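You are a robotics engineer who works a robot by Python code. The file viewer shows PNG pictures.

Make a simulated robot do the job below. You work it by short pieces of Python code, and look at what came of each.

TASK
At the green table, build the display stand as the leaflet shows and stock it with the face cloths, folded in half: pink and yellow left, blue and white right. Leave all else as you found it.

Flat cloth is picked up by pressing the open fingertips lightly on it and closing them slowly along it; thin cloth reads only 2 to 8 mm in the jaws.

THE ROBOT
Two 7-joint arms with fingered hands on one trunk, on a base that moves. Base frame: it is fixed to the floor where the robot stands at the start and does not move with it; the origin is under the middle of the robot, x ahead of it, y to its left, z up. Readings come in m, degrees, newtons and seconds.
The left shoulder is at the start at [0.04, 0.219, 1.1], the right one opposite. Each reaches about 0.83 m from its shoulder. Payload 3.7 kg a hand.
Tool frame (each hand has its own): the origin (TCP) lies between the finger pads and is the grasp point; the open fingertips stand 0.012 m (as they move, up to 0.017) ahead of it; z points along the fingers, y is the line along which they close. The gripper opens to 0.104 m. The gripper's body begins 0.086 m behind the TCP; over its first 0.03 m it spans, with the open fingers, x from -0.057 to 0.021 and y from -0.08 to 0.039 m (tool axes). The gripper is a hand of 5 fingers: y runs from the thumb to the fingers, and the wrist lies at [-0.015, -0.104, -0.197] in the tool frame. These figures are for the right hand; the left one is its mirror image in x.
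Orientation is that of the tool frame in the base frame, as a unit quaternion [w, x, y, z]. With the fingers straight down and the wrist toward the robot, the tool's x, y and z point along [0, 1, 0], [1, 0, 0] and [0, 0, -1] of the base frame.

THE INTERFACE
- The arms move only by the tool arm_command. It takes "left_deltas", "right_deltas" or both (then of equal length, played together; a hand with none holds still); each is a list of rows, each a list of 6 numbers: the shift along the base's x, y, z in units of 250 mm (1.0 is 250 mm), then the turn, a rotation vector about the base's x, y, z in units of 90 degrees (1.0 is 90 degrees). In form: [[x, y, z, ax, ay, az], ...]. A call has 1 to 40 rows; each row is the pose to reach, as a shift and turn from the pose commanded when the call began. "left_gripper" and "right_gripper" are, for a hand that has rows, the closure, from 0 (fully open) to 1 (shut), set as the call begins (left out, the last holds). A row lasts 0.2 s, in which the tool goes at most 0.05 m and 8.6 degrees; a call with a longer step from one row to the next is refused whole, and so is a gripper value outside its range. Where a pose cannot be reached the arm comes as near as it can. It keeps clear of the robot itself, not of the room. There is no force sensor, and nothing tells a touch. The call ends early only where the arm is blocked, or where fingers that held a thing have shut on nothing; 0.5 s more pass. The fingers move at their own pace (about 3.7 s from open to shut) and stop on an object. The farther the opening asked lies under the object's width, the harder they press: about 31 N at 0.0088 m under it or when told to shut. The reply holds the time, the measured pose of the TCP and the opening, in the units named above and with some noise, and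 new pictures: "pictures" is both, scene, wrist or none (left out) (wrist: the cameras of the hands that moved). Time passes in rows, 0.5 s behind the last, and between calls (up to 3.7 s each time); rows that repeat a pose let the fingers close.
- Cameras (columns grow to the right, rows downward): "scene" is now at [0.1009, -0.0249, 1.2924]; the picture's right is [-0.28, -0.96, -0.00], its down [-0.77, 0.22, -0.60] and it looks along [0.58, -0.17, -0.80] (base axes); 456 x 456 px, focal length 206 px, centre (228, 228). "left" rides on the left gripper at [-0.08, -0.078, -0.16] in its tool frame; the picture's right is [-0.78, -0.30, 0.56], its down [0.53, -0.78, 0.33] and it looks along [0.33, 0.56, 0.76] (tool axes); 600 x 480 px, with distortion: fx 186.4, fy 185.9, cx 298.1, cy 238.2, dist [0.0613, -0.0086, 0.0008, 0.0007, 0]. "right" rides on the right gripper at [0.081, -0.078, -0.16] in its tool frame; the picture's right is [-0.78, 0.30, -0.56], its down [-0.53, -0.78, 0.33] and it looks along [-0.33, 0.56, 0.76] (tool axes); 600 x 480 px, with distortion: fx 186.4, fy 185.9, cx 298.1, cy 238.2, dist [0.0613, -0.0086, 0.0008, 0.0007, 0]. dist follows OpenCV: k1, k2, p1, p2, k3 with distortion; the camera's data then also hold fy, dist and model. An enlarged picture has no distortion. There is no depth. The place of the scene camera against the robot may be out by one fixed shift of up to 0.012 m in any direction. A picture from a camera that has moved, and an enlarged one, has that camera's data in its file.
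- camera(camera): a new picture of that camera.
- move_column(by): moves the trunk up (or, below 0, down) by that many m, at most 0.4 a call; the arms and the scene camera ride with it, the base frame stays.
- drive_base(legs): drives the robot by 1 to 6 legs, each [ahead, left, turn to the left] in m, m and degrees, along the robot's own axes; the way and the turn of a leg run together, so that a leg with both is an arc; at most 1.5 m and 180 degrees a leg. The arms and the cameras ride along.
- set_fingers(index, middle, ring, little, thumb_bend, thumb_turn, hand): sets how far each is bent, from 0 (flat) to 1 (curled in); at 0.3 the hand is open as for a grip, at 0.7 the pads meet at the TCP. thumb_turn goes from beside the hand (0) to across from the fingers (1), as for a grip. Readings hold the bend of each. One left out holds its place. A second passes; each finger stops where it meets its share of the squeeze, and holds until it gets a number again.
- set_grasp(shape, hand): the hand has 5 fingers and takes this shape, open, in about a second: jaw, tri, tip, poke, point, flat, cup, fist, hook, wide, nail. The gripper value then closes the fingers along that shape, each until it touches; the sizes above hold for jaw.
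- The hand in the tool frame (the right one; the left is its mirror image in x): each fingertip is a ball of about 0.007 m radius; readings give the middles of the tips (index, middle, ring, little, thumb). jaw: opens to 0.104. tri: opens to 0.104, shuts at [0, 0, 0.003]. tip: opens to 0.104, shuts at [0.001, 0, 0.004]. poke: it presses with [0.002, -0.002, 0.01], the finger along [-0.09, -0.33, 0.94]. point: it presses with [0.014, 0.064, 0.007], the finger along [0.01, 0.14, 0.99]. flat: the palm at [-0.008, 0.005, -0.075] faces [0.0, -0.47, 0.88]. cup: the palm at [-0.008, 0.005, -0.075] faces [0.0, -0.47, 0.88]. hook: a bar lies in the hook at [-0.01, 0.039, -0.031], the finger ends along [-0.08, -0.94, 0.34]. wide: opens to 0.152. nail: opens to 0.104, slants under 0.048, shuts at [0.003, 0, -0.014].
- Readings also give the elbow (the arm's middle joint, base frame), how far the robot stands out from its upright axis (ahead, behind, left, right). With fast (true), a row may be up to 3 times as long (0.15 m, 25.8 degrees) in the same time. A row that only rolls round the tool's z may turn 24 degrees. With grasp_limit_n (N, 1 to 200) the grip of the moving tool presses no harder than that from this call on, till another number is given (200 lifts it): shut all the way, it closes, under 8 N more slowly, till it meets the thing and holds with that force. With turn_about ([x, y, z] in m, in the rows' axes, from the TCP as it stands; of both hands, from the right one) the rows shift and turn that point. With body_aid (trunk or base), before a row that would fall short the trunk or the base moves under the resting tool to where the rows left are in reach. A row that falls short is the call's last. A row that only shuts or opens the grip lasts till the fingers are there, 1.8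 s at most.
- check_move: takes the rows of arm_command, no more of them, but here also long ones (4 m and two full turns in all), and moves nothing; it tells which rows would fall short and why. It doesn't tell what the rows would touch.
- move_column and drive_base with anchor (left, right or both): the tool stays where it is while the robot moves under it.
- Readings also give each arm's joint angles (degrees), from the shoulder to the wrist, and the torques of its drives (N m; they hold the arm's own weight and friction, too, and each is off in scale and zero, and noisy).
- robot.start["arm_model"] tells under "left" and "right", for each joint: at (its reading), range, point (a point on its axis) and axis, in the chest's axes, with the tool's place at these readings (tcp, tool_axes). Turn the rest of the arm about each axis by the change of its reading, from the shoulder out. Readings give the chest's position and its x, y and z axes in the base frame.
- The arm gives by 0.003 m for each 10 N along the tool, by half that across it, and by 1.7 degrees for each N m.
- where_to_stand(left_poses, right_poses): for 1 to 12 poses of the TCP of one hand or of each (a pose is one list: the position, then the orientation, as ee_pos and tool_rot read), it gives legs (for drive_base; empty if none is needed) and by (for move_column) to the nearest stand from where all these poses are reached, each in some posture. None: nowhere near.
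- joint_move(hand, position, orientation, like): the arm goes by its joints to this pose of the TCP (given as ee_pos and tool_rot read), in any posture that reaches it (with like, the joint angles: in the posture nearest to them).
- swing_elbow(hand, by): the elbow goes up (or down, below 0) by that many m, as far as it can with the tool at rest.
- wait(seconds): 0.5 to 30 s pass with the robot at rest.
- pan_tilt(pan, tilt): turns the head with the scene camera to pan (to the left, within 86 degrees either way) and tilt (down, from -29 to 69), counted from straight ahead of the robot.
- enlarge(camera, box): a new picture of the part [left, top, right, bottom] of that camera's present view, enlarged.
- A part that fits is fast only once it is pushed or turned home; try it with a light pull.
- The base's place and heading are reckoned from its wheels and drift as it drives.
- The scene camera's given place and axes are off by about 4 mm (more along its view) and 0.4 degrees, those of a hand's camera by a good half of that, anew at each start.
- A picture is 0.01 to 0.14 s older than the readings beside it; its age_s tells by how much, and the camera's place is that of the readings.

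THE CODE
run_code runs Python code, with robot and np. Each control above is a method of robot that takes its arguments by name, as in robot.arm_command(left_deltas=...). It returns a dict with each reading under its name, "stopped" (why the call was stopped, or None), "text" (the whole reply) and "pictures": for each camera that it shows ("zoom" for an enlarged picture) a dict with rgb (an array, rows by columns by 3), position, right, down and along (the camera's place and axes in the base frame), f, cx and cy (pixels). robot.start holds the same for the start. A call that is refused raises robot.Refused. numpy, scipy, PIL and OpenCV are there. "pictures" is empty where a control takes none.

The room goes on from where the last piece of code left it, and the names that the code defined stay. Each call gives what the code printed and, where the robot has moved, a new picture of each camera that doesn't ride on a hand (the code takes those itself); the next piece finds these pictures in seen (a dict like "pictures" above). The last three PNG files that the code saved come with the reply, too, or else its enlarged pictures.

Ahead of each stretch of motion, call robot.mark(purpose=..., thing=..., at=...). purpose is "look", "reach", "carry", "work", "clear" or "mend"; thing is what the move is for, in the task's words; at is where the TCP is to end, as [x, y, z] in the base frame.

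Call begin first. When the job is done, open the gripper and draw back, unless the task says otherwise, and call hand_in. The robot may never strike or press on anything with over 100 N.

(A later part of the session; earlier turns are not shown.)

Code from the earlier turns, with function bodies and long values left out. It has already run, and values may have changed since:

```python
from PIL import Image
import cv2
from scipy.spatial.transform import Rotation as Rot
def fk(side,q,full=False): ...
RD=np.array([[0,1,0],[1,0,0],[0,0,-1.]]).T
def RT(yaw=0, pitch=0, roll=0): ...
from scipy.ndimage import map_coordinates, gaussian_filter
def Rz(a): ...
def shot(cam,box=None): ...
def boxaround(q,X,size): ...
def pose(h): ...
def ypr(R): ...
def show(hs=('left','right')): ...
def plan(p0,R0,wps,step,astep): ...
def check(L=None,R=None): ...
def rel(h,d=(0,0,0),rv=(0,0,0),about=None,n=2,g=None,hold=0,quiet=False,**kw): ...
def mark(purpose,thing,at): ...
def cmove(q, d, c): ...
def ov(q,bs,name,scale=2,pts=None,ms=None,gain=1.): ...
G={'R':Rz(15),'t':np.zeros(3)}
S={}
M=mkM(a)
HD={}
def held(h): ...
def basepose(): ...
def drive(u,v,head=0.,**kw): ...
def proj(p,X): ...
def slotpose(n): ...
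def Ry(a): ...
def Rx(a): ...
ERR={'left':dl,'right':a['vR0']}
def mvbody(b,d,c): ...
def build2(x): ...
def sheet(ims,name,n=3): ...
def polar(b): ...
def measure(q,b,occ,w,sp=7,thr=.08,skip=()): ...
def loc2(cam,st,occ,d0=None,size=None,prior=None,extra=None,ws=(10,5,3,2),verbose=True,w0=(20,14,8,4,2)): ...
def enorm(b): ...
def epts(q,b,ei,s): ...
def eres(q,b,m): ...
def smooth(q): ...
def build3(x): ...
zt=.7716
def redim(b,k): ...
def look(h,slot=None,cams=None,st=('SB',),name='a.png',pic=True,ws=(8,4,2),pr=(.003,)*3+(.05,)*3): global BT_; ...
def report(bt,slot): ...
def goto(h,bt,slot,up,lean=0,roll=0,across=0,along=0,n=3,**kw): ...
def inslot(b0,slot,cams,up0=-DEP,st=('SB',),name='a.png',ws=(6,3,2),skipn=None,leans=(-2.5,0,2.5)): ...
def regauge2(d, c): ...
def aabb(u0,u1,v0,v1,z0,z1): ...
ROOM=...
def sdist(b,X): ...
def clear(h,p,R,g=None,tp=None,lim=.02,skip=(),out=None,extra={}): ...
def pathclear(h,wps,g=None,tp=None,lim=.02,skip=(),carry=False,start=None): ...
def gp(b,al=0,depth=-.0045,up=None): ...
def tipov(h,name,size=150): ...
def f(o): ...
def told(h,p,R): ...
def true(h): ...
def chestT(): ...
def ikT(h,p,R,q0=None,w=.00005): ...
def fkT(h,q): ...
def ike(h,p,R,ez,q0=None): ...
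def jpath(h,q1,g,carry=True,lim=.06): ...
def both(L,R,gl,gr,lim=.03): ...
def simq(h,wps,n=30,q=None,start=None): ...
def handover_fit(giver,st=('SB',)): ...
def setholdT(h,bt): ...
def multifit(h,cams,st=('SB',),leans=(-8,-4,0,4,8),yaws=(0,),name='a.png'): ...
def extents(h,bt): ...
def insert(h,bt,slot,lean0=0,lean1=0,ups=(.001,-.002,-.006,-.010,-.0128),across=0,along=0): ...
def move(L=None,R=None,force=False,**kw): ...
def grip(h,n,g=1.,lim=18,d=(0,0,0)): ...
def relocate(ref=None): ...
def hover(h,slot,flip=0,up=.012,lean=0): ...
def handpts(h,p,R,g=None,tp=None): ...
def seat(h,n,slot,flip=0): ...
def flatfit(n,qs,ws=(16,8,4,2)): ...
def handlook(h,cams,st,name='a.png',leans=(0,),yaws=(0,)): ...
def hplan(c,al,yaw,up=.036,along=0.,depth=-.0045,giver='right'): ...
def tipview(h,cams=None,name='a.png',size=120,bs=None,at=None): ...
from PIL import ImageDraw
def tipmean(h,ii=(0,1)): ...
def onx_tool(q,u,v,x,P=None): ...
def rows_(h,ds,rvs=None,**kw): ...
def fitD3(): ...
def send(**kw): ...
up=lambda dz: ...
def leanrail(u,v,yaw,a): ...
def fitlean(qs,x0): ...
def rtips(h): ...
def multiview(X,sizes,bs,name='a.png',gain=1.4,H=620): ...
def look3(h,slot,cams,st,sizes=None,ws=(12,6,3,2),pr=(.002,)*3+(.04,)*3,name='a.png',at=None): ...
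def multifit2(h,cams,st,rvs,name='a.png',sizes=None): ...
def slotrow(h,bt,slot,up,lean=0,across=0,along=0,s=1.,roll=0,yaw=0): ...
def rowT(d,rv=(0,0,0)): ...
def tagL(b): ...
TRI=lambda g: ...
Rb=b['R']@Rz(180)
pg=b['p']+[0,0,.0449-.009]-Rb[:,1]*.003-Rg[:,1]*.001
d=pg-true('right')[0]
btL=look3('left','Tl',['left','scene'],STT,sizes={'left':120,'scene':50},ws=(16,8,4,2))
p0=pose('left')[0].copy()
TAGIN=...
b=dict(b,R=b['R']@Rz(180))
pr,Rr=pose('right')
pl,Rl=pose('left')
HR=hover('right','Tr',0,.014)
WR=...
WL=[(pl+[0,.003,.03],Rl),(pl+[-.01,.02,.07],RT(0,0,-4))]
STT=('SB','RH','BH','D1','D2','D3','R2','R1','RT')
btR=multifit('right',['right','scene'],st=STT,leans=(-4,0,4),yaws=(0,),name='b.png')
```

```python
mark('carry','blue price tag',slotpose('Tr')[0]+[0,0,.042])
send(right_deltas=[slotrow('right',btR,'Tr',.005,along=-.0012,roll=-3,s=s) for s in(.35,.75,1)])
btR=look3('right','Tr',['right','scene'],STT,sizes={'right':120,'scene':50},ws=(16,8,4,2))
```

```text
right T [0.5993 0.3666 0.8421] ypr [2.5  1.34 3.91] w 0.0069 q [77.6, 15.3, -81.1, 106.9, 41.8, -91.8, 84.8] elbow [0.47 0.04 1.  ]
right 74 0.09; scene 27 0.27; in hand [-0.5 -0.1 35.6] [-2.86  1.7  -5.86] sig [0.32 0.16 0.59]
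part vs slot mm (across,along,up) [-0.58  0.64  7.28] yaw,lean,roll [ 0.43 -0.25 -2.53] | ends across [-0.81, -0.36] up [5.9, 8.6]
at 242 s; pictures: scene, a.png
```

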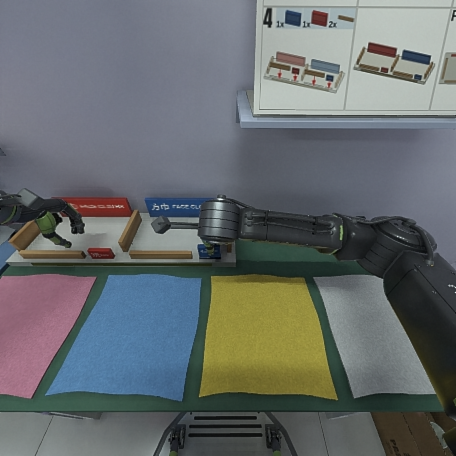

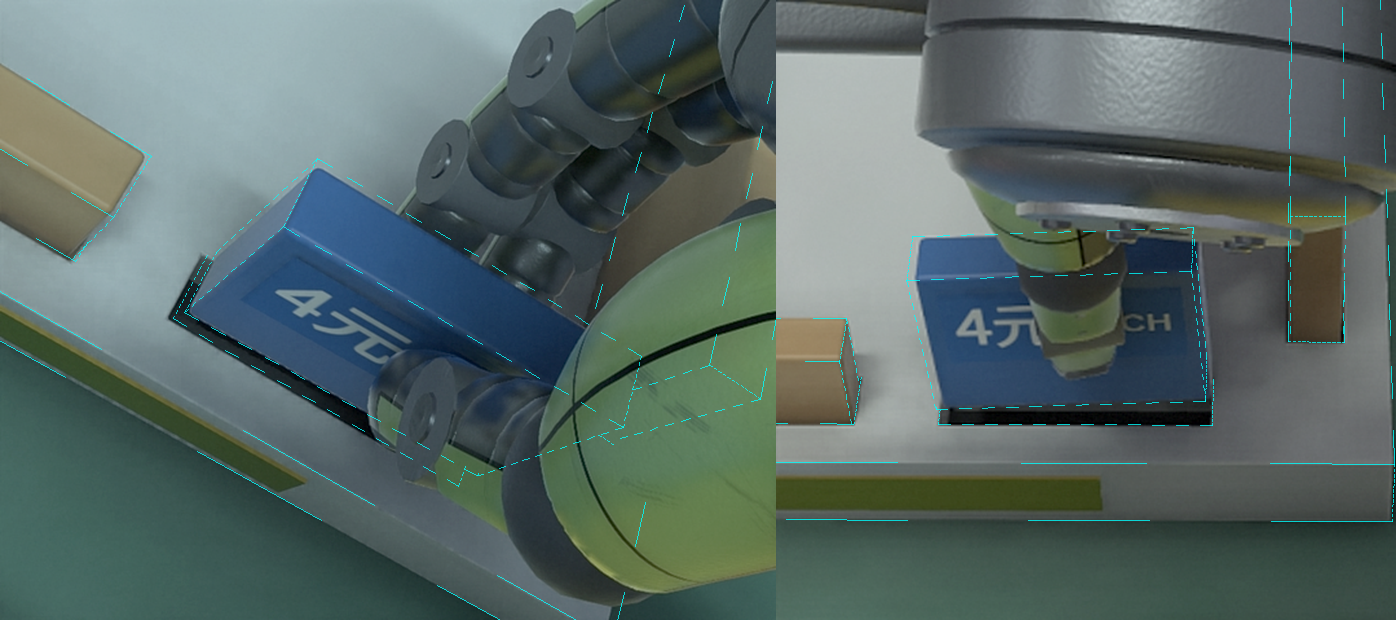

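```python
HD['right']=dict(HD['right'],p=np.array([-1.8,.4,37.4])/1e3,R=RD.T@Rot.from_euler('ZYX',[-3.1,1.6,-6.2],degrees=True).as_matrix())
btR=mvbody(held('right'),ERR['right'],pose('right')[0]); report(btR,'Tr')
mark('work','blue price tag',slotpose('Tr')[0]+[0,0,.025])
p0=pose('right')[0].copy()
send(right_deltas=[slotrow('right',btR,'Tr',u_,along=a_,roll=r_) for u_,a_,r_ in TAGIN[:-1]+((-.0125,0,0),)])
print((pose('right')[0]-p0).round(4))
bR=inslot(HD['right'],'Tr',['right','scene'],st=STT,name='a.png',up0=-.010)
```

```text
part vs slot mm (across,along,up) [ 0.07 -0.51  5.4 ] yaw,lean,roll [ 0.19 -0.34 -2.87] | ends across [-0.02, 0.16] up [3.9, 6.9]
right T [0.6    0.3634 0.8277] ypr [2.13 1.39 6.78] w 0.0072 q [74.8, 17.3, -81.1, 107.7, 39.6, -88.6, 85.8] elbow [0.46 0.03 0.98]
[ 0.0007 -0.0031 -0.0144]
part vs slot mm (across,along,up) [ 0.03 -0.01 -5.69] yaw,lean,roll [-0.   -0.25  0.95] | ends across [0.03, 0.03] up [-5.2, -6.2]
score 26 of 49 sig up mm 1.24
at 244 s; pictures: scene, a.png
```

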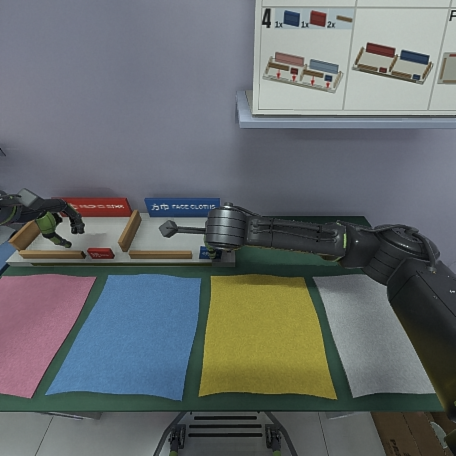

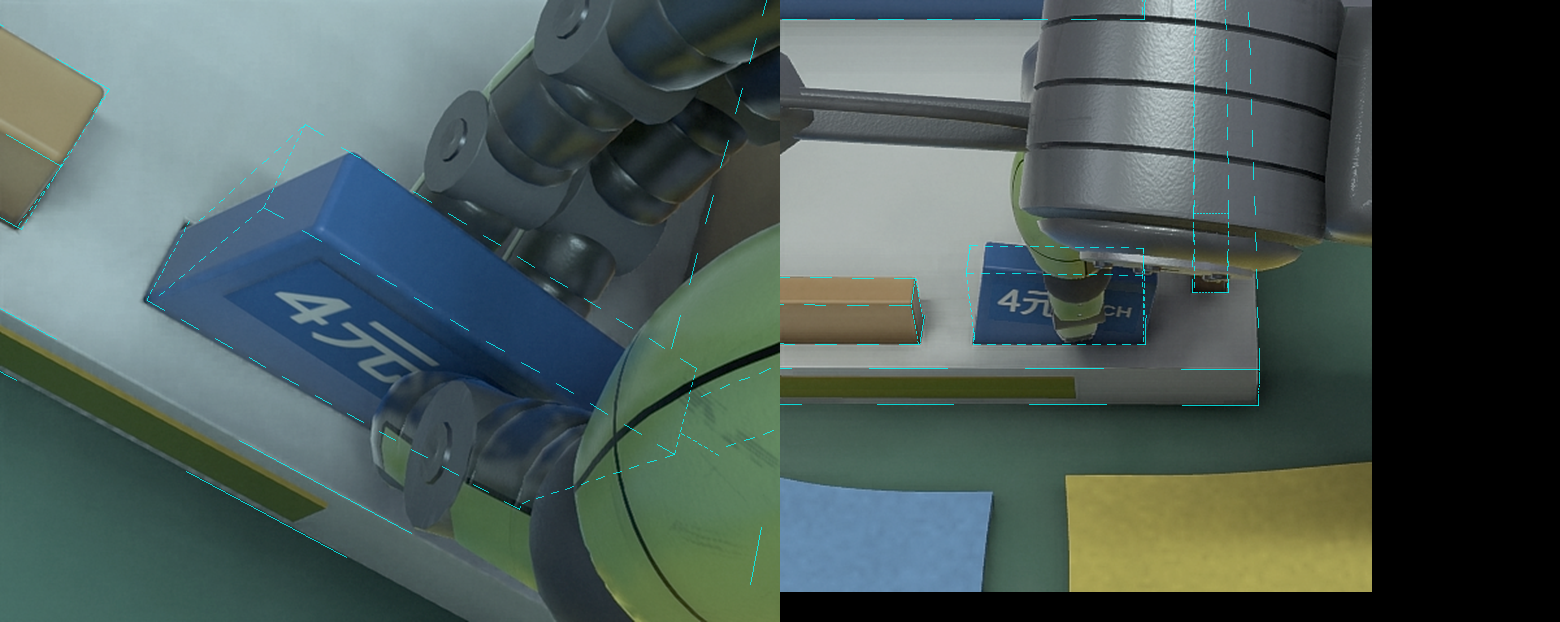

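```python
ps,Rs=slotpose('Tr')
b0=dict(HD['right'],p=ps+[0,0,-.0045],R=Rs@Rx(8.5)); setholdT('right',b0)
btR=look3('right','Tr',['right','scene'],STT,sizes={'right':70,'scene':36},ws=(12,8,4,2),pr=(.001,.002,.003,.05,.03,.02),at=ps+[0,.015,.01])
multiview(ps+[0,.028,.003],{'right':45,'left':40},[M['SB']],'b.png',gain=1.8)
```

```text
right 75 0.16; scene 15 0.5; in hand [ 1.9 -0.2 35.8] [-2.62  1.29  2.71] sig [0.35 0.15 0.72]
part vs slot mm (across,along,up) [-0.19  1.03 -7.31] yaw,lean,roll [ 0.4  -0.56  8.95] | ends across [-0.45, 0.07] up [-2.6, -12.1]
at 244 s; pictures: a.png, b.png
```

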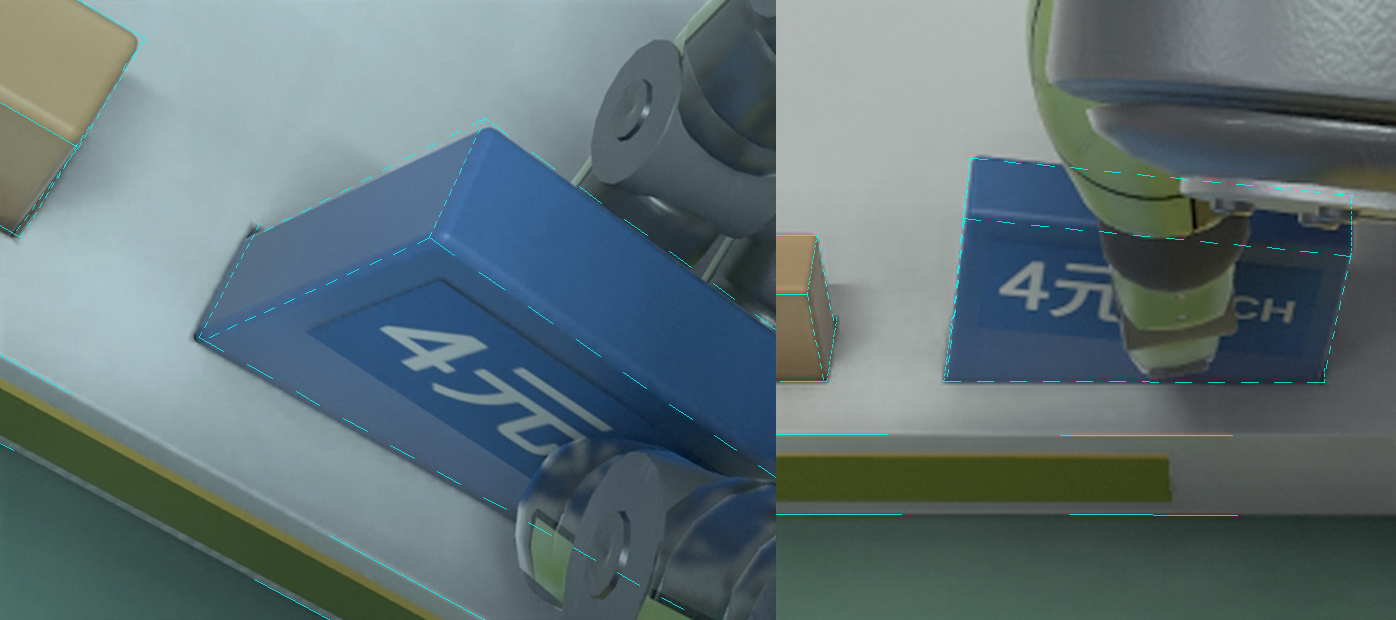

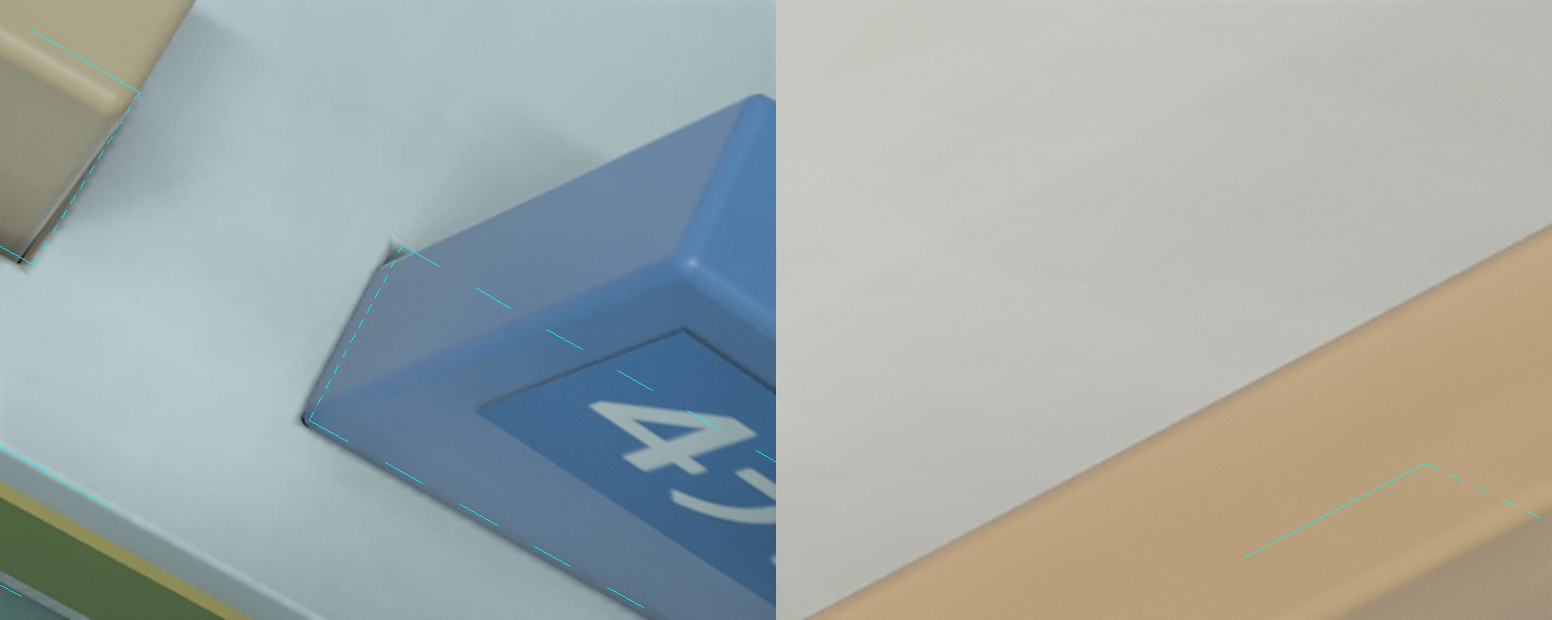

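```python
piv=ps+[0,-.0295,-.012]; ab=((piv-true('right')[0])@G['R']).tolist()
mark('mend','blue price tag',pose('right')[0]+[0,.007,-.0045])
p0=pose('right')[0].copy()
rows_('right',[(0,-.002,.003),(0,-.003,.0038),(0,-.003,.0035),(0,-.0027,.003),(0,-.002,.0025),(0,-.0017,.002)],[(-.5,0,0),(-2,0,0),(-4.5,0,0),(-7,0,0),(-8.7,0,0),(-9.3,0,0)],turn_about=ab)
print((pose('right')[0]-p0).round(4))
bR=inslot(HD['right'],'Tr',['right','scene'],st=STT,name='a.png',up0=-.011)
```

```text
right T [0.6    0.3685 0.8232] ypr [ 2.57  0.94 -2.5 ] w 0.0072 q [77.5, 11.2, -84.0, 102.7, 40.6, -95.1, 82.8] elbow [0.47 0.06 0.99]
[ 0.      0.0051 -0.0045]
part vs slot mm (across,along,up) [ -0.11   0.18 -12.01] yaw,lean,roll [ 0.    1.02 -1.8 ] | ends across [-0.13, -0.09] up [-13.0, -11.0]
score 37 of 47 sig up mm 2.11
at 246 s; pictures: scene, a.png
```

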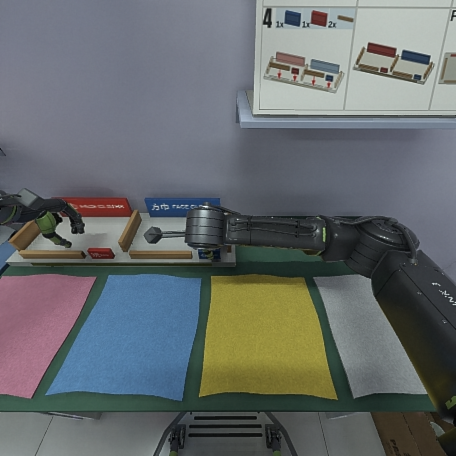

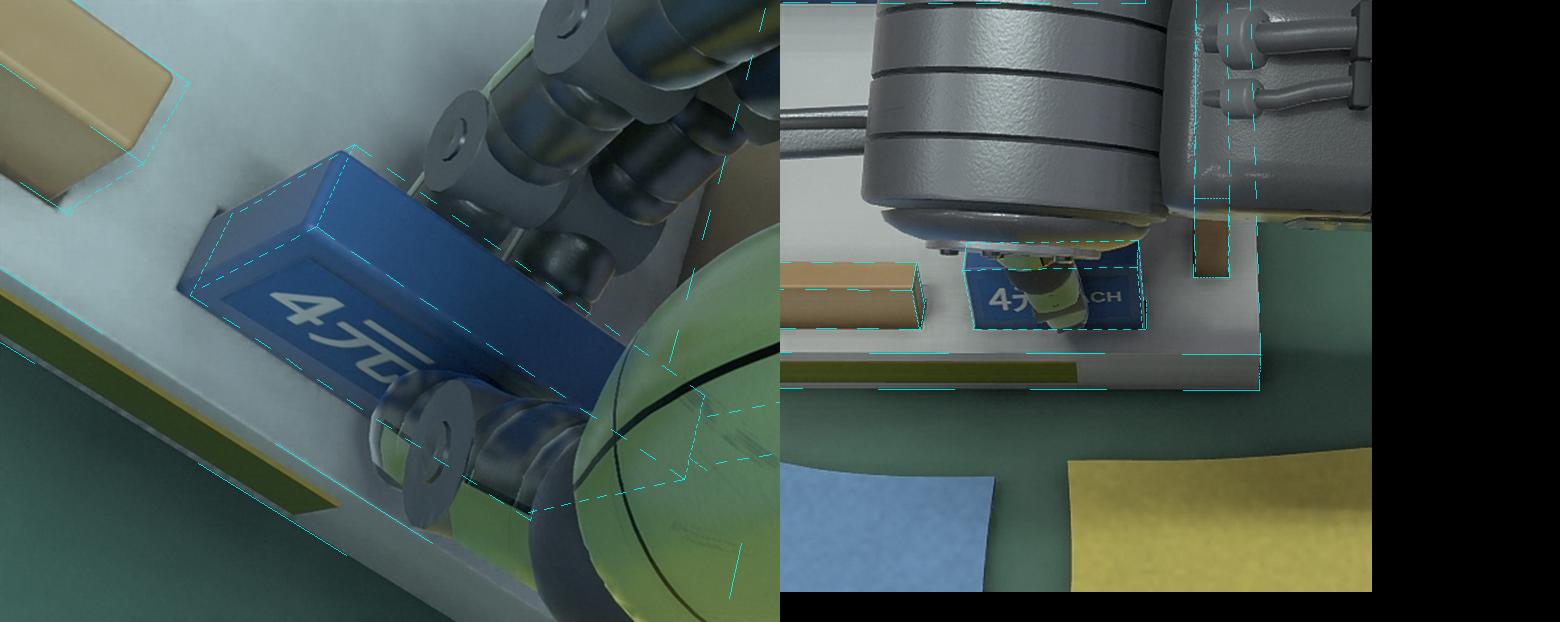

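```python
mark('clear','blue price tag',pose('right')[0])
rel('right',(0,0,0),n=1,g=.72,quiet=True); seat('right','BT','Tr')
def orthoT(qs,z,u0,u1,v0,v1,ppm=1500,grid=.05,name=None,gain=1.):
    U,V=np.meshgrid(np.arange(u1,u0,-1/ppm),np.arange(v1,v0,-1/ppm),indexing='ij'); X=np.c_[U.ravel(),V.ravel(),np.full(U.size,z)]; out=np.zeros((U.size,3),np.float32); done=np.zeros(U.size,bool)
    for q in qs:
        uv=proj(q,X); H,W=q['rgb'].shape[:2]; ok=(uv[:,0]>=0)&(uv[:,0]<W-1)&(uv[:,1]>=0)&(uv[:,1]<H-1)&~done
        for c in range(3): out[ok,c]=map_coordinates(q['rgb'][...,c].astype(np.float32),[uv[ok,1],uv[ok,0]],order=1)
        done|=ok
    A=np.clip(out.reshape(U.shape+(3,))*gain,0,255).astype(np.uint8); im=Image.fromarray(A); dr=ImageDraw.Draw(im)
    if grid:
        for u in np.arange(np.ceil(u0/grid)*grid,u1,grid):
            y=(u1-u)*ppm; dr.text((2,y-10),'%.2f'%u,fill=(255,255,0))
            for v in np.arange(np.ceil(v0/grid)*grid,v1,grid):
                x=(v1-v)*ppm; dr.line([x-3,y,x+3,y],fill=(255,255,0)); dr.line([x,y-3,x,y+3],fill=(255,255,0))
        for v in np.arange(np.ceil(v0/grid)*grid,v1,grid): dr.text(((v1-v)*ppm-10,2),'%.2f'%v,fill=(255,255,0))
    if name: im.save(name)
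    return A
def scn(box=None):
    z=shot('scene',box); return cmove(z,ERR['scene'],np.array(z['position']))
qs=[scn([0,220,228,448]),scn([114,220,342,448]),scn([228,220,456,448]),scn()]
A=orthoT(qs,zt+.003,.26,.82,-.2,.98,1500,name='a.png')
show()
```

```text
left T [0.5955 0.7047 0.8916] ypr [-0.06  0.15 -3.99] w 0.0317 q [89.8, 83.2, -84.1, 112.4, 75.5, -61.5, 34.5] elbow [0.23 0.86 1.06]
right T [0.5996 0.3701 0.8215] ypr [ 2.66  0.85 -2.43] w 0.0302 q [77.4, 11.1, -84.1, 102.7, 40.4, -94.9, 82.9] elbow [0.47 0.06 0.99]
at 247 s; pictures: scene, a.png
```

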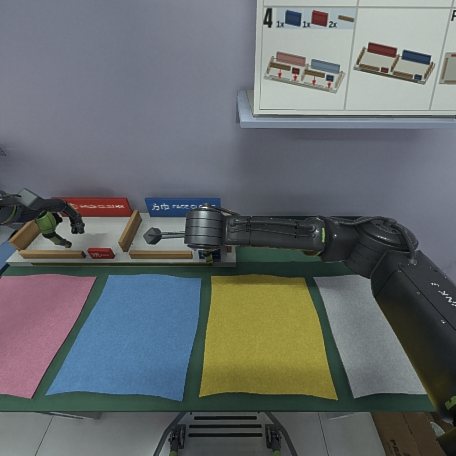

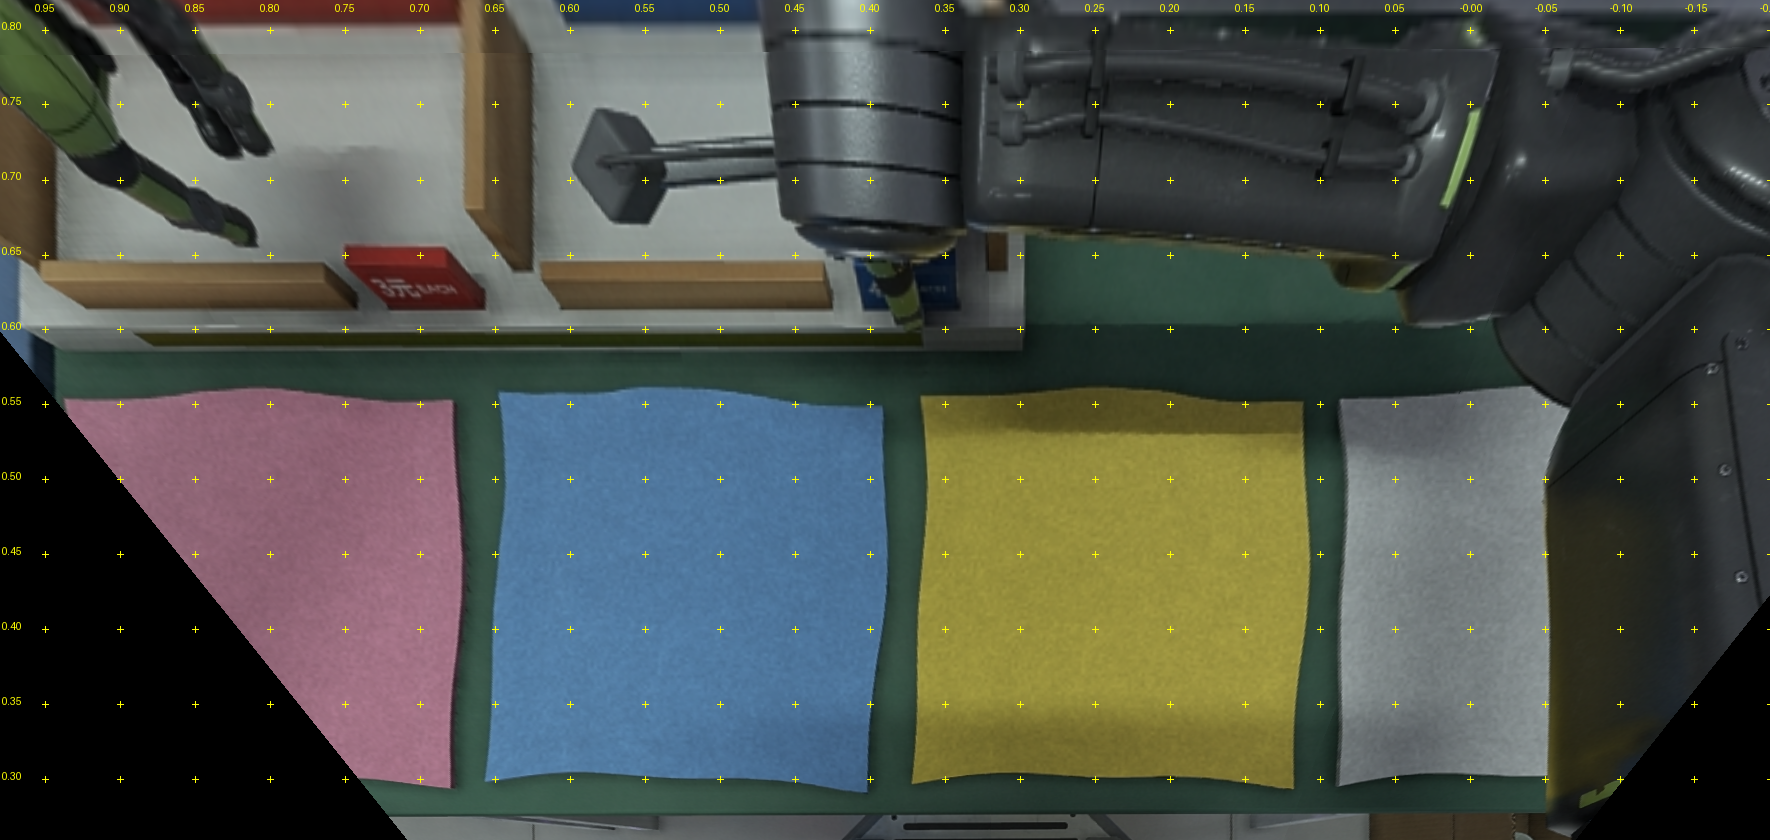

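```python
HS=.103; ROLL=6
def pair(u,v,z,pitch=0,hs=None,roll=None,yaw=0):
    hs=HS if hs is None else hs; roll=ROLL if roll is None else roll; c=np.array([u,v,z]); ax=Rz(yaw)[:,1]; out={}
    for h,s in(('left',1),('right',-1)): out[h]=(c+s*hs*ax,Rz(yaw)@Rx(-s*roll)@RT(0,pitch))
    return out
def simarm(h,wps,q0,start,base,n=40,g=.9,verbose=True):
    # base: (u0,v0) the robot is thought to stand at
    sh=np.r_[np.array(base)-basepose()[0],0]; f,_=plan(start[0],start[1],wps,.035,6); q=np.array(q0,float); c,Rc=chestT(); c=c+sh; qs=[]; res={}; ez=[]
    for s_ in np.linspace(0,1,n):
        y=f(s_); P=start[0]+y[:3]; RR=Rot.from_rotvec(y[3:]).as_matrix()@start[1]; p=Rc.T@(P-c); R=Rc.T@RR
        for _ in range(3):
            t_,Rt_,pts,ax=fk(h,q,True); J=np.r_[np.cross(ax,t_-pts).T,ax.T]; e=np.r_[p-t_,Rot.from_matrix(R@Rt_.T).as_rotvec()]
            q=q+np.degrees(J.T@np.linalg.solve(J@J.T+1e-5*np.eye(6),e))
        pts=pts@Rc.T+c; qs.append(q); ez.append(pts[3])
        cur=clear(h,P,RR,tp=TRI(g)*[1 if h=='right' else -1,1,1],lim=.03,skip=('table','SB'))
        L_=np.r_[np.linspace(pts[3],pts[5],6),np.linspace(pts[2],pts[3],5)]
        for k,b in ROOM.items():
            d=sdist(b,L_).min()-.06
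            if d<.04: cur['arm-'+k]=(float(round(d*1e3)),'')
        for k,v in cur.items():
            if k not in res or v[0]<res[k][0]: res[k]=v+(float(round(s_,2)),)
    qs=np.array(qs); rg=np.array(robot.start['arm_model'][h]['range']); mg=np.minimum(qs-rg[:,0],rg[:,1]-qs).min(0)
    if verbose: print(h,'end q',q.round(0),'margins',mg.round(0),'elbow',ez[-1].round(2),'minz',np.array(ez)[:,2].min().round(2),res)
    return q
ZP=.7935
def carrypath(uc,vc,vb,zb=ZP):
    return [pair(uc+.005,vc,.87),pair(uc+.04,vc+.2*(vb-vc),.95,5),pair(.58,vc+.7*(vb-vc),.985,25),pair(.70,vb,.975,40),pair(.765,vb,zb+.135,42),pair(.715,vb,zb+.08,38),pair(.655,vb,zb+.036,28)]
bp=basepose()[0]; B=np.array([.05,.79]); sh=np.r_[bp-B,0]
pre=pair(.427,.806,.87); Q={}
W0={'right':[(pose('right')[0]+[0,0,.035],pose('right')[1]),(np.array([.56,.32,.872]),RT(0,0,3)),(pre['right'][0]+sh,pre['right'][1])],'left':[(pre['left'][0]+sh,pre['left'][1])]}
print(ypr(pre['right'][1]),ypr(pre['left'][1]))
for h in('left','right'):
    q=simarm(h,W0[h],S[h+'_joint angles'],pose(h),bp,g=.5); pk_=pair(.427,.806,.788)[h]
    q=simarm(h,[pk_],q,pre[h],B); Q[h]=simarm(h,[w[h] for w in carrypath(.427,.806,.771)],q,pk_,B)
both(W0['left'],W0['right'],None,None); check(W0['left'],W0['right'])
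```

```text
[ 0. -0.  6.] [ 0. -0. -6.]
left end q [ 88.  49. -87. 142.  54. -89.  95.] margins [80. 64. 60.  2. 89. 26. 77.] elbow [0.39 0.78 1.05] minz 1.05 {}
left end q [ 77.  49. -96. 139.  35. -84.  97.] margins [ 82.  72.  51.   2. 110.  26.  75.] elbow [0.31 1.24 1.01] minz 1.01 {}
left end q [ 78.  34. -95. 104.  11. -68.  96.] margins [ 72.  50.  51.   3. 101.  24.  74.] elbow [0.36 1.17 1.  ] minz 1.0 {'shelf2': (8.0, 'wristbig', 0.72), 'arm-shelf2': (19.0, '', 0.74), 'wall': (29.9, 'f1', 0.77), 'D2': (24.1, 'f2', 1.0), 'R1': (11.5, 'th', 1.0)}
right end q [  74.   40.  -73.  140.   49. -100.   91.] margins [ 89.  34.  63.   4. 115.  14.  81.] elbow [ 0.41 -0.08  1.  ] minz 0.99 {'D1': (25.0, 'f2', 0.0), 'BT': (11.7, 'f0', 0.0)}
right end q [ 64.  42. -83. 137.  32. -92.  91.] margins [ 96.  63.  64.   4. 115.  15.  81.] elbow [0.32 0.38 0.96] minz 0.96 {}
right end q [ 65.  40. -78. 106.   9. -64.  83.] margins [ 85.  54.  64.   5. 106.  13.  81.] elbow [0.32 0.39 0.96] minz 0.96 {'wall': (29.9, 'f1', 0.77), 'D3': (24.0, 'f2', 1.0), 'RT': (3.1, 'th', 1.0)}
{'hands': (25.9, 'cam/cam', 1.0)}
every row is in reach
left fingertips at the last pose, as now bent (base frame): [[0.615, 0.28, 0.867], [0.62, 0.297, 0.865], [0.598, 0.326, 0.923], [0.601, 0.338, 0.928], [0.574, 0.3, 0.868]]
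right fingertips at the last pose, as now bent (base frame): [[0.563, 0.1, 0.867], [0.559, 0.082, 0.865], [0.526, 0.069, 0.924], [0.521, 0.057, 0.928], [0.519, 0.103, 0.867]]
at 247 s; pictures: scene
```

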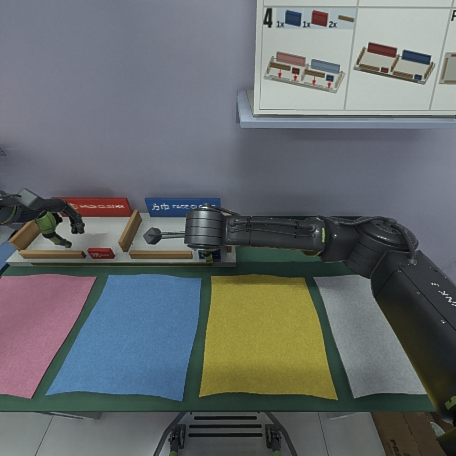

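```python
B=np.array([.02,.79]); sh=np.r_[bp-B,0]; pre=pair(.427,.806,.862,-1.5)
W0={'right':[(pose('right')[0]+[0,0,.035],pose('right')[1]),(np.array([.572,.32,.872]),RT(0,0,3)),(pre['right'][0]+sh,pre['right'][1])],'left':[(np.array([.555,.56,.885]),RT(0,0,-5)),(pre['left'][0]+sh,pre['left'][1])]}
for h in('left','right'): simarm(h,W0[h],S[h+'_joint angles'],pose(h),bp,g=.7); pathclear(h,[(pre[h][0],pre[h][1])],tp=TRI(.7)*[1 if h=='right' else -1,1,1],start=W0[h][-1],lim=.03)
both(W0['left'],W0['right'],None,None)
mark('reach','pink face cloth',pair(.427,.806,.862)['right'][0])
move(L=W0['left'],R=W0['right'])
b_=inslot(M['BT'],'Tr',['scene'],st=STT,skipn='BT',name='b.png')
b_=inslot(M['RT'],'Tl',['scene'],st=STT[:-1],skipn='RT',name='a.png')
```

```text
left end q [ 87.  49. -87. 135.  54. -85.  89.] margins [80. 64. 60.  9. 89. 30. 83.] elbow [0.39 0.77 1.05] minz 1.05 {}
clearance mm {}
right end q [ 74.  40. -73. 133.  50. -95.  86.] margins [ 89.  34.  63.  11. 114.  16.  85.] elbow [ 0.41 -0.08  1.  ] minz 0.99 {'D1': (25.0, 'f2', 0.0), 'BT': (2.1, 'f0', 0.0)}
clearance mm {}
{'hands': (26.4, 'cam/cam', 1.0)}
left T [0.5295 0.4457 0.8612] ypr [-0.23 -1.45 -5.93] w 0.0317 q [88.8, 49.3, -88.9, 135.3, 54.2, -83.5, 89.9] elbow [0.39 0.77 1.06]
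right T [0.5296 0.2396 0.8629] ypr [-0.33 -1.49  5.85] w 0.0302 q [74.7, 39.7, -73.5, 132.8, 49.8, -96.2, 86.9] elbow [ 0.41 -0.08  1.  ]
part vs slot mm (across,along,up) [ -0.32   0.16 -13.12] yaw,lean,roll [-0.    1.56 -0.46] | ends across [-0.33, -0.32] up [-13.4, -12.9]
score 79 of 91 sig up mm 0.82
Traceback (most recent call last):
  File "code186", line 9, in <module>
    b_=inslot(M['RT'],'Tl',['scene'],st=STT[:-1],skipn='RT',name='a.png')
  File "code45", line 10, in inslot
    xs=x0.copy(); xs[3]=l; x=efit(build,x0,[.0005,.0005,.004,3,1.5],ws=ws,xs=xs,verbose=False); b=mk(x)
                             ~~~~^^^^^^^^^^^^^^^^^^^^^^^^^^^^^^^^^^^^^^^^^^^^^^^^^^^^^^^^^^^^^
  File "code23", line 20, in efit
    r0=f(y); J=np.stack([(f(y+1e-3*e)-r0)/1e-3 for e in np.eye(len(y))],1); sg=max(.4,w/4); dy=np.zeros(len(y))
  File "code23", line 19, in <lambda>
    f=lambda y:np.concatenate([eres(q,b,m) for (q,bs,occ),mm in zip(build(x0+y*prior),ms) for b,m in zip(bs,mm) if len(m)])
               ~~~~~~~~~~~~~~^^^^^^^^^^^^^^^^^^^^^^^^^^^^^^^^^^^^^^^^^^^^^^^^^^^^^^^^^^^^^^^^^^^^^^^^^^^^^^^^^^^^^^^^^^^^^^
ValueError: need at least one array to concatenate
at 250 s; pictures: scene, b.png
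```

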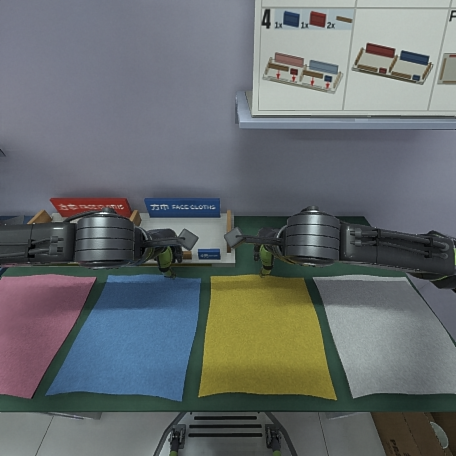

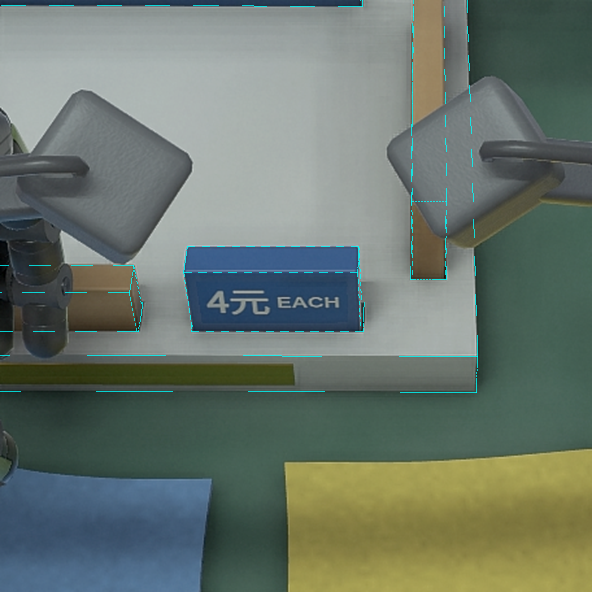

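```python
drive(.02,.79)
try: relocate()
except Exception as e: print('relocate',e)
show()
ov(scn(),list(M.values()),'a.png',2)
for h in('left','right'):
    ERR[h]=np.array([0,.004 if h=='left' else 0,-.004,0,0,0.])
    try: loc2(h,[M[k] for k in('SB','RH','BH','D2','D3','R1','R2','RT')],list(M.values()))
    except Exception as e: print(h,e)
ims=[]
for h in('left','right'):
    q=shot(h); ims.append(ov(cmove(q,ERR[h],q['tool'][0]),list(M.values()),None,1.5))
sheet(ims,'b.png',2)
```

```text
base (array([0.0197, 0.7889]), np.float64(-0.4246819815253229))
edge fit: n 710 median px 0.18 inl 1.0
scene true-told mm [-2.8 -3.5 -0.9] deg [-0.14 -0.06  0.71] sig [0.39 1.03 0.97]
drift [-4.2  4.4  0.   0.   0.   5.9] base (array([0.0155, 0.7926]), np.float64(-0.08477678977640579))
left T [0.4201 0.9128 0.861 ] ypr [-0.15 -1.51 -6.03] w 0.0317 q [88.8, 49.1, -88.9, 135.2, 54.2, -83.6, 90.0] elbow [0.28 1.24 1.06]
right T [0.4209 0.7067 0.8626] ypr [-0.15 -1.5   5.84] w 0.0302 q [74.6, 39.9, -73.5, 132.8, 49.7, -95.9, 86.7] elbow [0.3  0.38 1.  ]
edge fit: n 2061 median px 0.33 inl 0.81
left true-told mm [ 0.1  1.1 -5.3] deg [0.06 0.05 0.32] sig [0.1  0.16 0.13]
edge fit: n 2258 median px 0.25 inl 0.93
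right true-told mm [ 3.9 -1.5 -4.4] deg [-0.4 -0.2  0.7] sig [0.07 0.13 0.12]
at 253 s; pictures: scene, a.png, b.png
```

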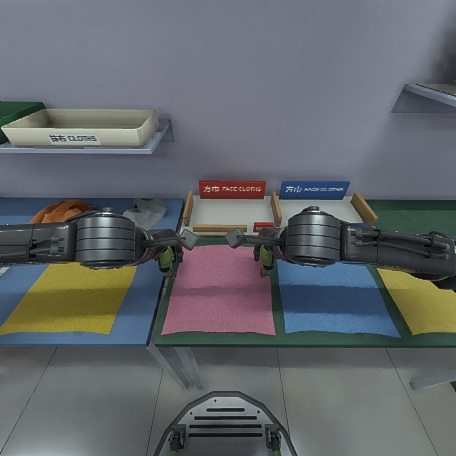

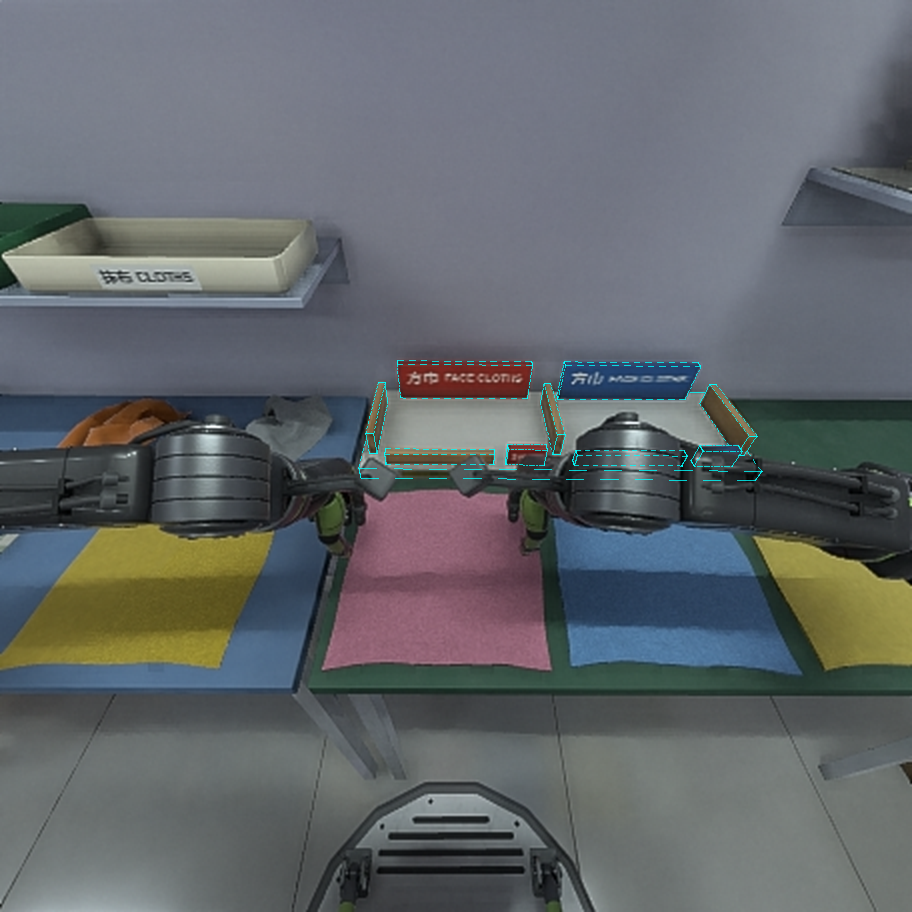

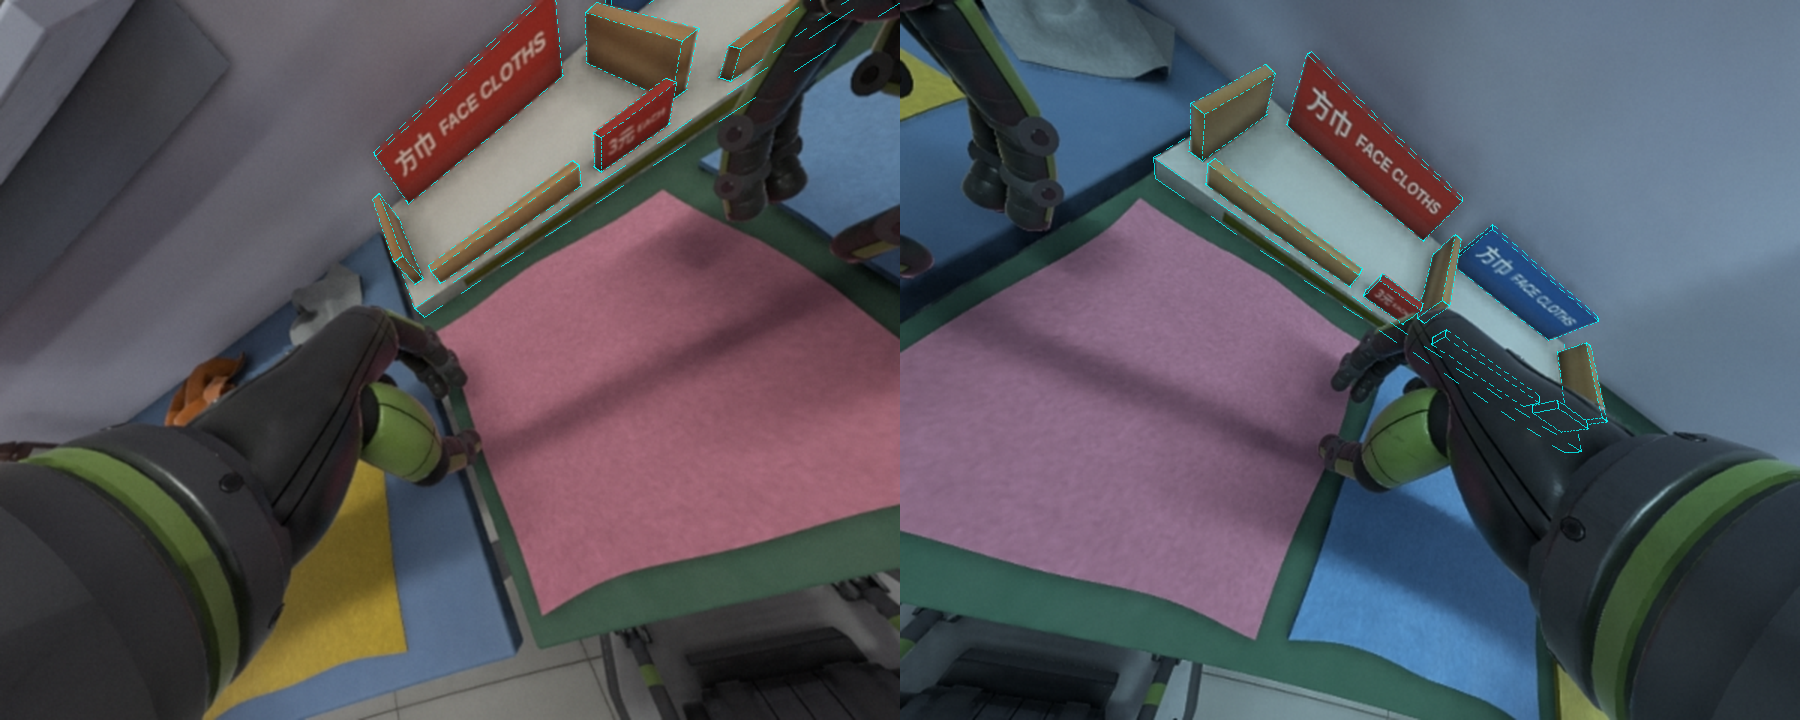

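```python
def hq(h,box=None):
    q=shot(h,box); return cmove(q,ERR[h],q['tool'][0])
def cmask(A,col):
    A=cv2.GaussianBlur(A,(0,0),1.2).astype(float); R_,G_,B_=A[...,0],A[...,1],A[...,2]; s=A.sum(2)+1
    return {'pink':(R_-G_)/s>.045,'yellow':((R_+G_)/2-B_)/s>.12,'blue':((B_-R_)/s>.10)&((B_-G_)/s>.055),'white':(s>250)&((G_-R_)/s<.06)&(abs(B_-R_)/s<.10)}[col]
def outline(col,vc,z=zt+.004,u0=.27,u1=.585,name='a.png',cams=('scene','left','right'),hw=.145,uc=.43):
    ppm=1500; ims=[]
    for cam in cams:
        if cam=='scene':
            q=scn(); qs=[scn(boxaround(q,[[uc,vc,z]],150)),q]
        else: qs=[hq(cam)]
        A=orthoT(qs,z,u0,u1,vc-hw,vc+hw,ppm,grid=0); m=cmask(A,col).astype(np.uint8); n,lab,st,_=cv2.connectedComponentsWithStats(m); m=lab==1+np.argmax(st[1:,4])
        out=[]
        for dv_ in(.103,.05,0,-.05,-.103):
            r_=np.where(m[:,int((hw-dv_)*ppm)])[0]; out.append((round(u1-r_.max()/ppm,4),round(u1-r_.min()/ppm,4)) if len(r_) else None)
        o2=[]
        for du in(-.05,0,.05):
            c_=np.where(m[int((u1-uc-du)*ppm)])[0]; o2.append((round(vc+hw-c_.max()/ppm,4),round(vc+hw-c_.min()/ppm,4)) if len(c_) else None)
        print(cam,'u edges L..R',[tuple(map(float,o)) if o else o for o in out],'v edges',[tuple(map(float,o)) if o else o for o in o2])
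        cs,_=cv2.findContours(m.astype(np.uint8),cv2.RETR_EXTERNAL,cv2.CHAIN_APPROX_NONE); A=A.copy(); cv2.drawContours(A,cs,-1,(0,255,255),1); ims.append(Image.fromarray(A))
    sheet(ims,name,len(ims))
outline('pink',.806)
```

```text
scene u edges L..R [(0.2977, 0.5403), (0.3017, 0.5563), (0.2997, 0.5617), (0.301, 0.5537), (0.2963, 0.5523)] v edges [(0.6757, 0.9323), (0.671, 0.9303), (0.6837, 0.9277)]
left u edges L..R [(0.2983, 0.5543), (0.3023, 0.5583), (0.3003, 0.563), (0.3017, 0.5577), (0.3377, 0.553)] v edges [(0.675, 0.9323), (0.6703, 0.9323), (0.6723, 0.923)]
right u edges L..R [(0.3457, 0.5503), (0.3037, 0.5537), (0.3017, 0.559), (0.303, 0.5537), (0.299, 0.5497)] v edges [(0.677, 0.9303), (0.677, 0.929), (0.6743, 0.9257)]
at 253 s; pictures: a.png
```

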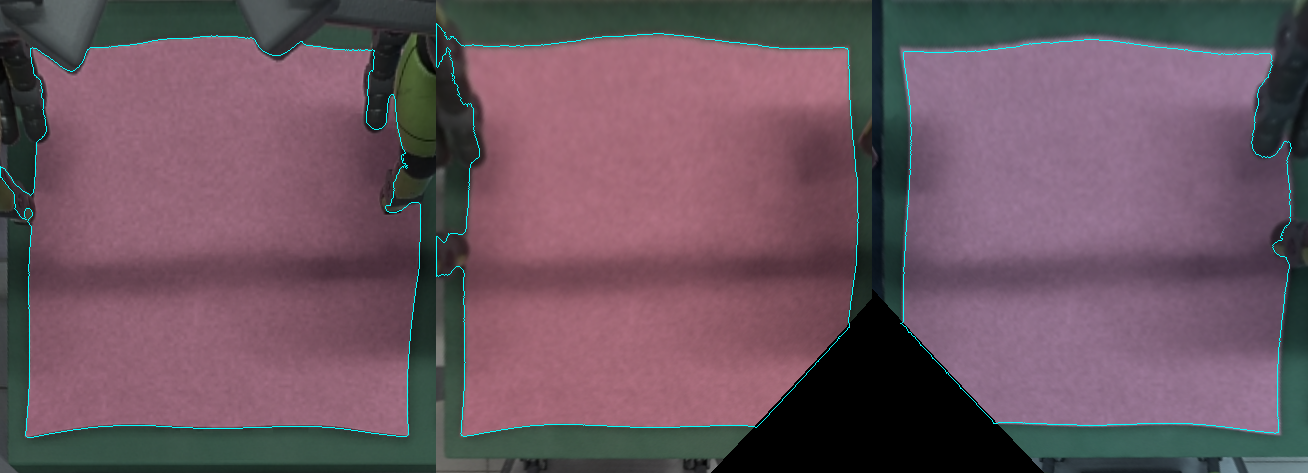

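```python
UOFF={'left':0.,'right':-.0015}
def ptold(P): return {h:told(h,P[h][0]+[UOFF[h],0,0],P[h][1]) for h in P}
def move2(Ps,**kw):
    W=[ptold(P) for P in Ps]; return move(L=[w['left'] for w in W],R=[w['right'] for w in W],**kw)
def locboth(st=('SB','RH','BH','D1','D2','D3','R1','R2','RT','BT')):
    for h in('left','right'): loc2(h,[M[k] for k in st],list(M.values()))
def side(name='a.png',size=150,gain=1.5,dz=-.005):
    ims=[]
    for cam,o in(('left','right'),('right','left')):
        q=shot(cam); z=hq(cam,boxaround(q,[true(o)[0]+[0,0,dz]],size)); ims.append(ov(z,[],None,1.5,gain=gain))
    sheet(ims,name,2)
def own(name='b.png',size=170,gain=1.4):
    ims=[]
    for cam in('left','right'):
        q=shot(cam); z=hq(cam,boxaround(q,[true(cam)[0]],size)); ims.append(ov(z,[],None,1.5,gain=gain))
    sheet(ims,name,2)
P=pair(.426,.802,.797,-1.)
mark('reach','pink face cloth',P['right'][0])
move2([P],gl=.40,gr=.40,nmin=6)
locboth()
for h in('left','right'): print(h,(true(h)[0]-P[h][0]).round(4),ypr(true(h)[1]),rtips(h)[[0,1,4]].round(4).tolist())
side(); own()
```

```text
left T [0.4266 0.903  0.802 ] ypr [-0.13 -1.12 -5.89] w 0.0603 q [80.4, 47.0, -93.6, 132.5, 41.9, -80.3, 92.4] elbow [0.29 1.23 1.02]
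right T [0.421  0.6992 0.801 ] ypr [-0.67 -1.21  6.46] w 0.06 q [66.3, 42.1, -78.8, 132.2, 38.0, -89.9, 87.5] elbow [0.29 0.37 0.96]
edge fit: n 2410 median px 0.38 inl 0.83
left true-told mm [ 1.   1.8 -6.7] deg [-0.07  0.06  0.21] sig [0.09 0.11 0.09]
edge fit: n 2882 median px 0.43 inl 0.82
right true-told mm [ 3.1 -1.2 -5.4] deg [-0.46 -0.12  0.8 ] sig [0.05 0.08 0.07]
left [ 0.0016 -0.0002 -0.0017] [ 0.0877 -1.1811 -5.964 ] [[0.4658, 0.8952, 0.7917], [0.4652, 0.9132, 0.7893], [0.3887, 0.904, 0.7932]]
right [-0.0019 -0.001  -0.0014] [ 0.1295 -1.0812  6.0023] [[0.4643, 0.7076, 0.7893], [0.4645, 0.6892, 0.7878], [0.3876, 0.698, 0.7908]]
at 254 s; pictures: scene, a.png, b.png
```

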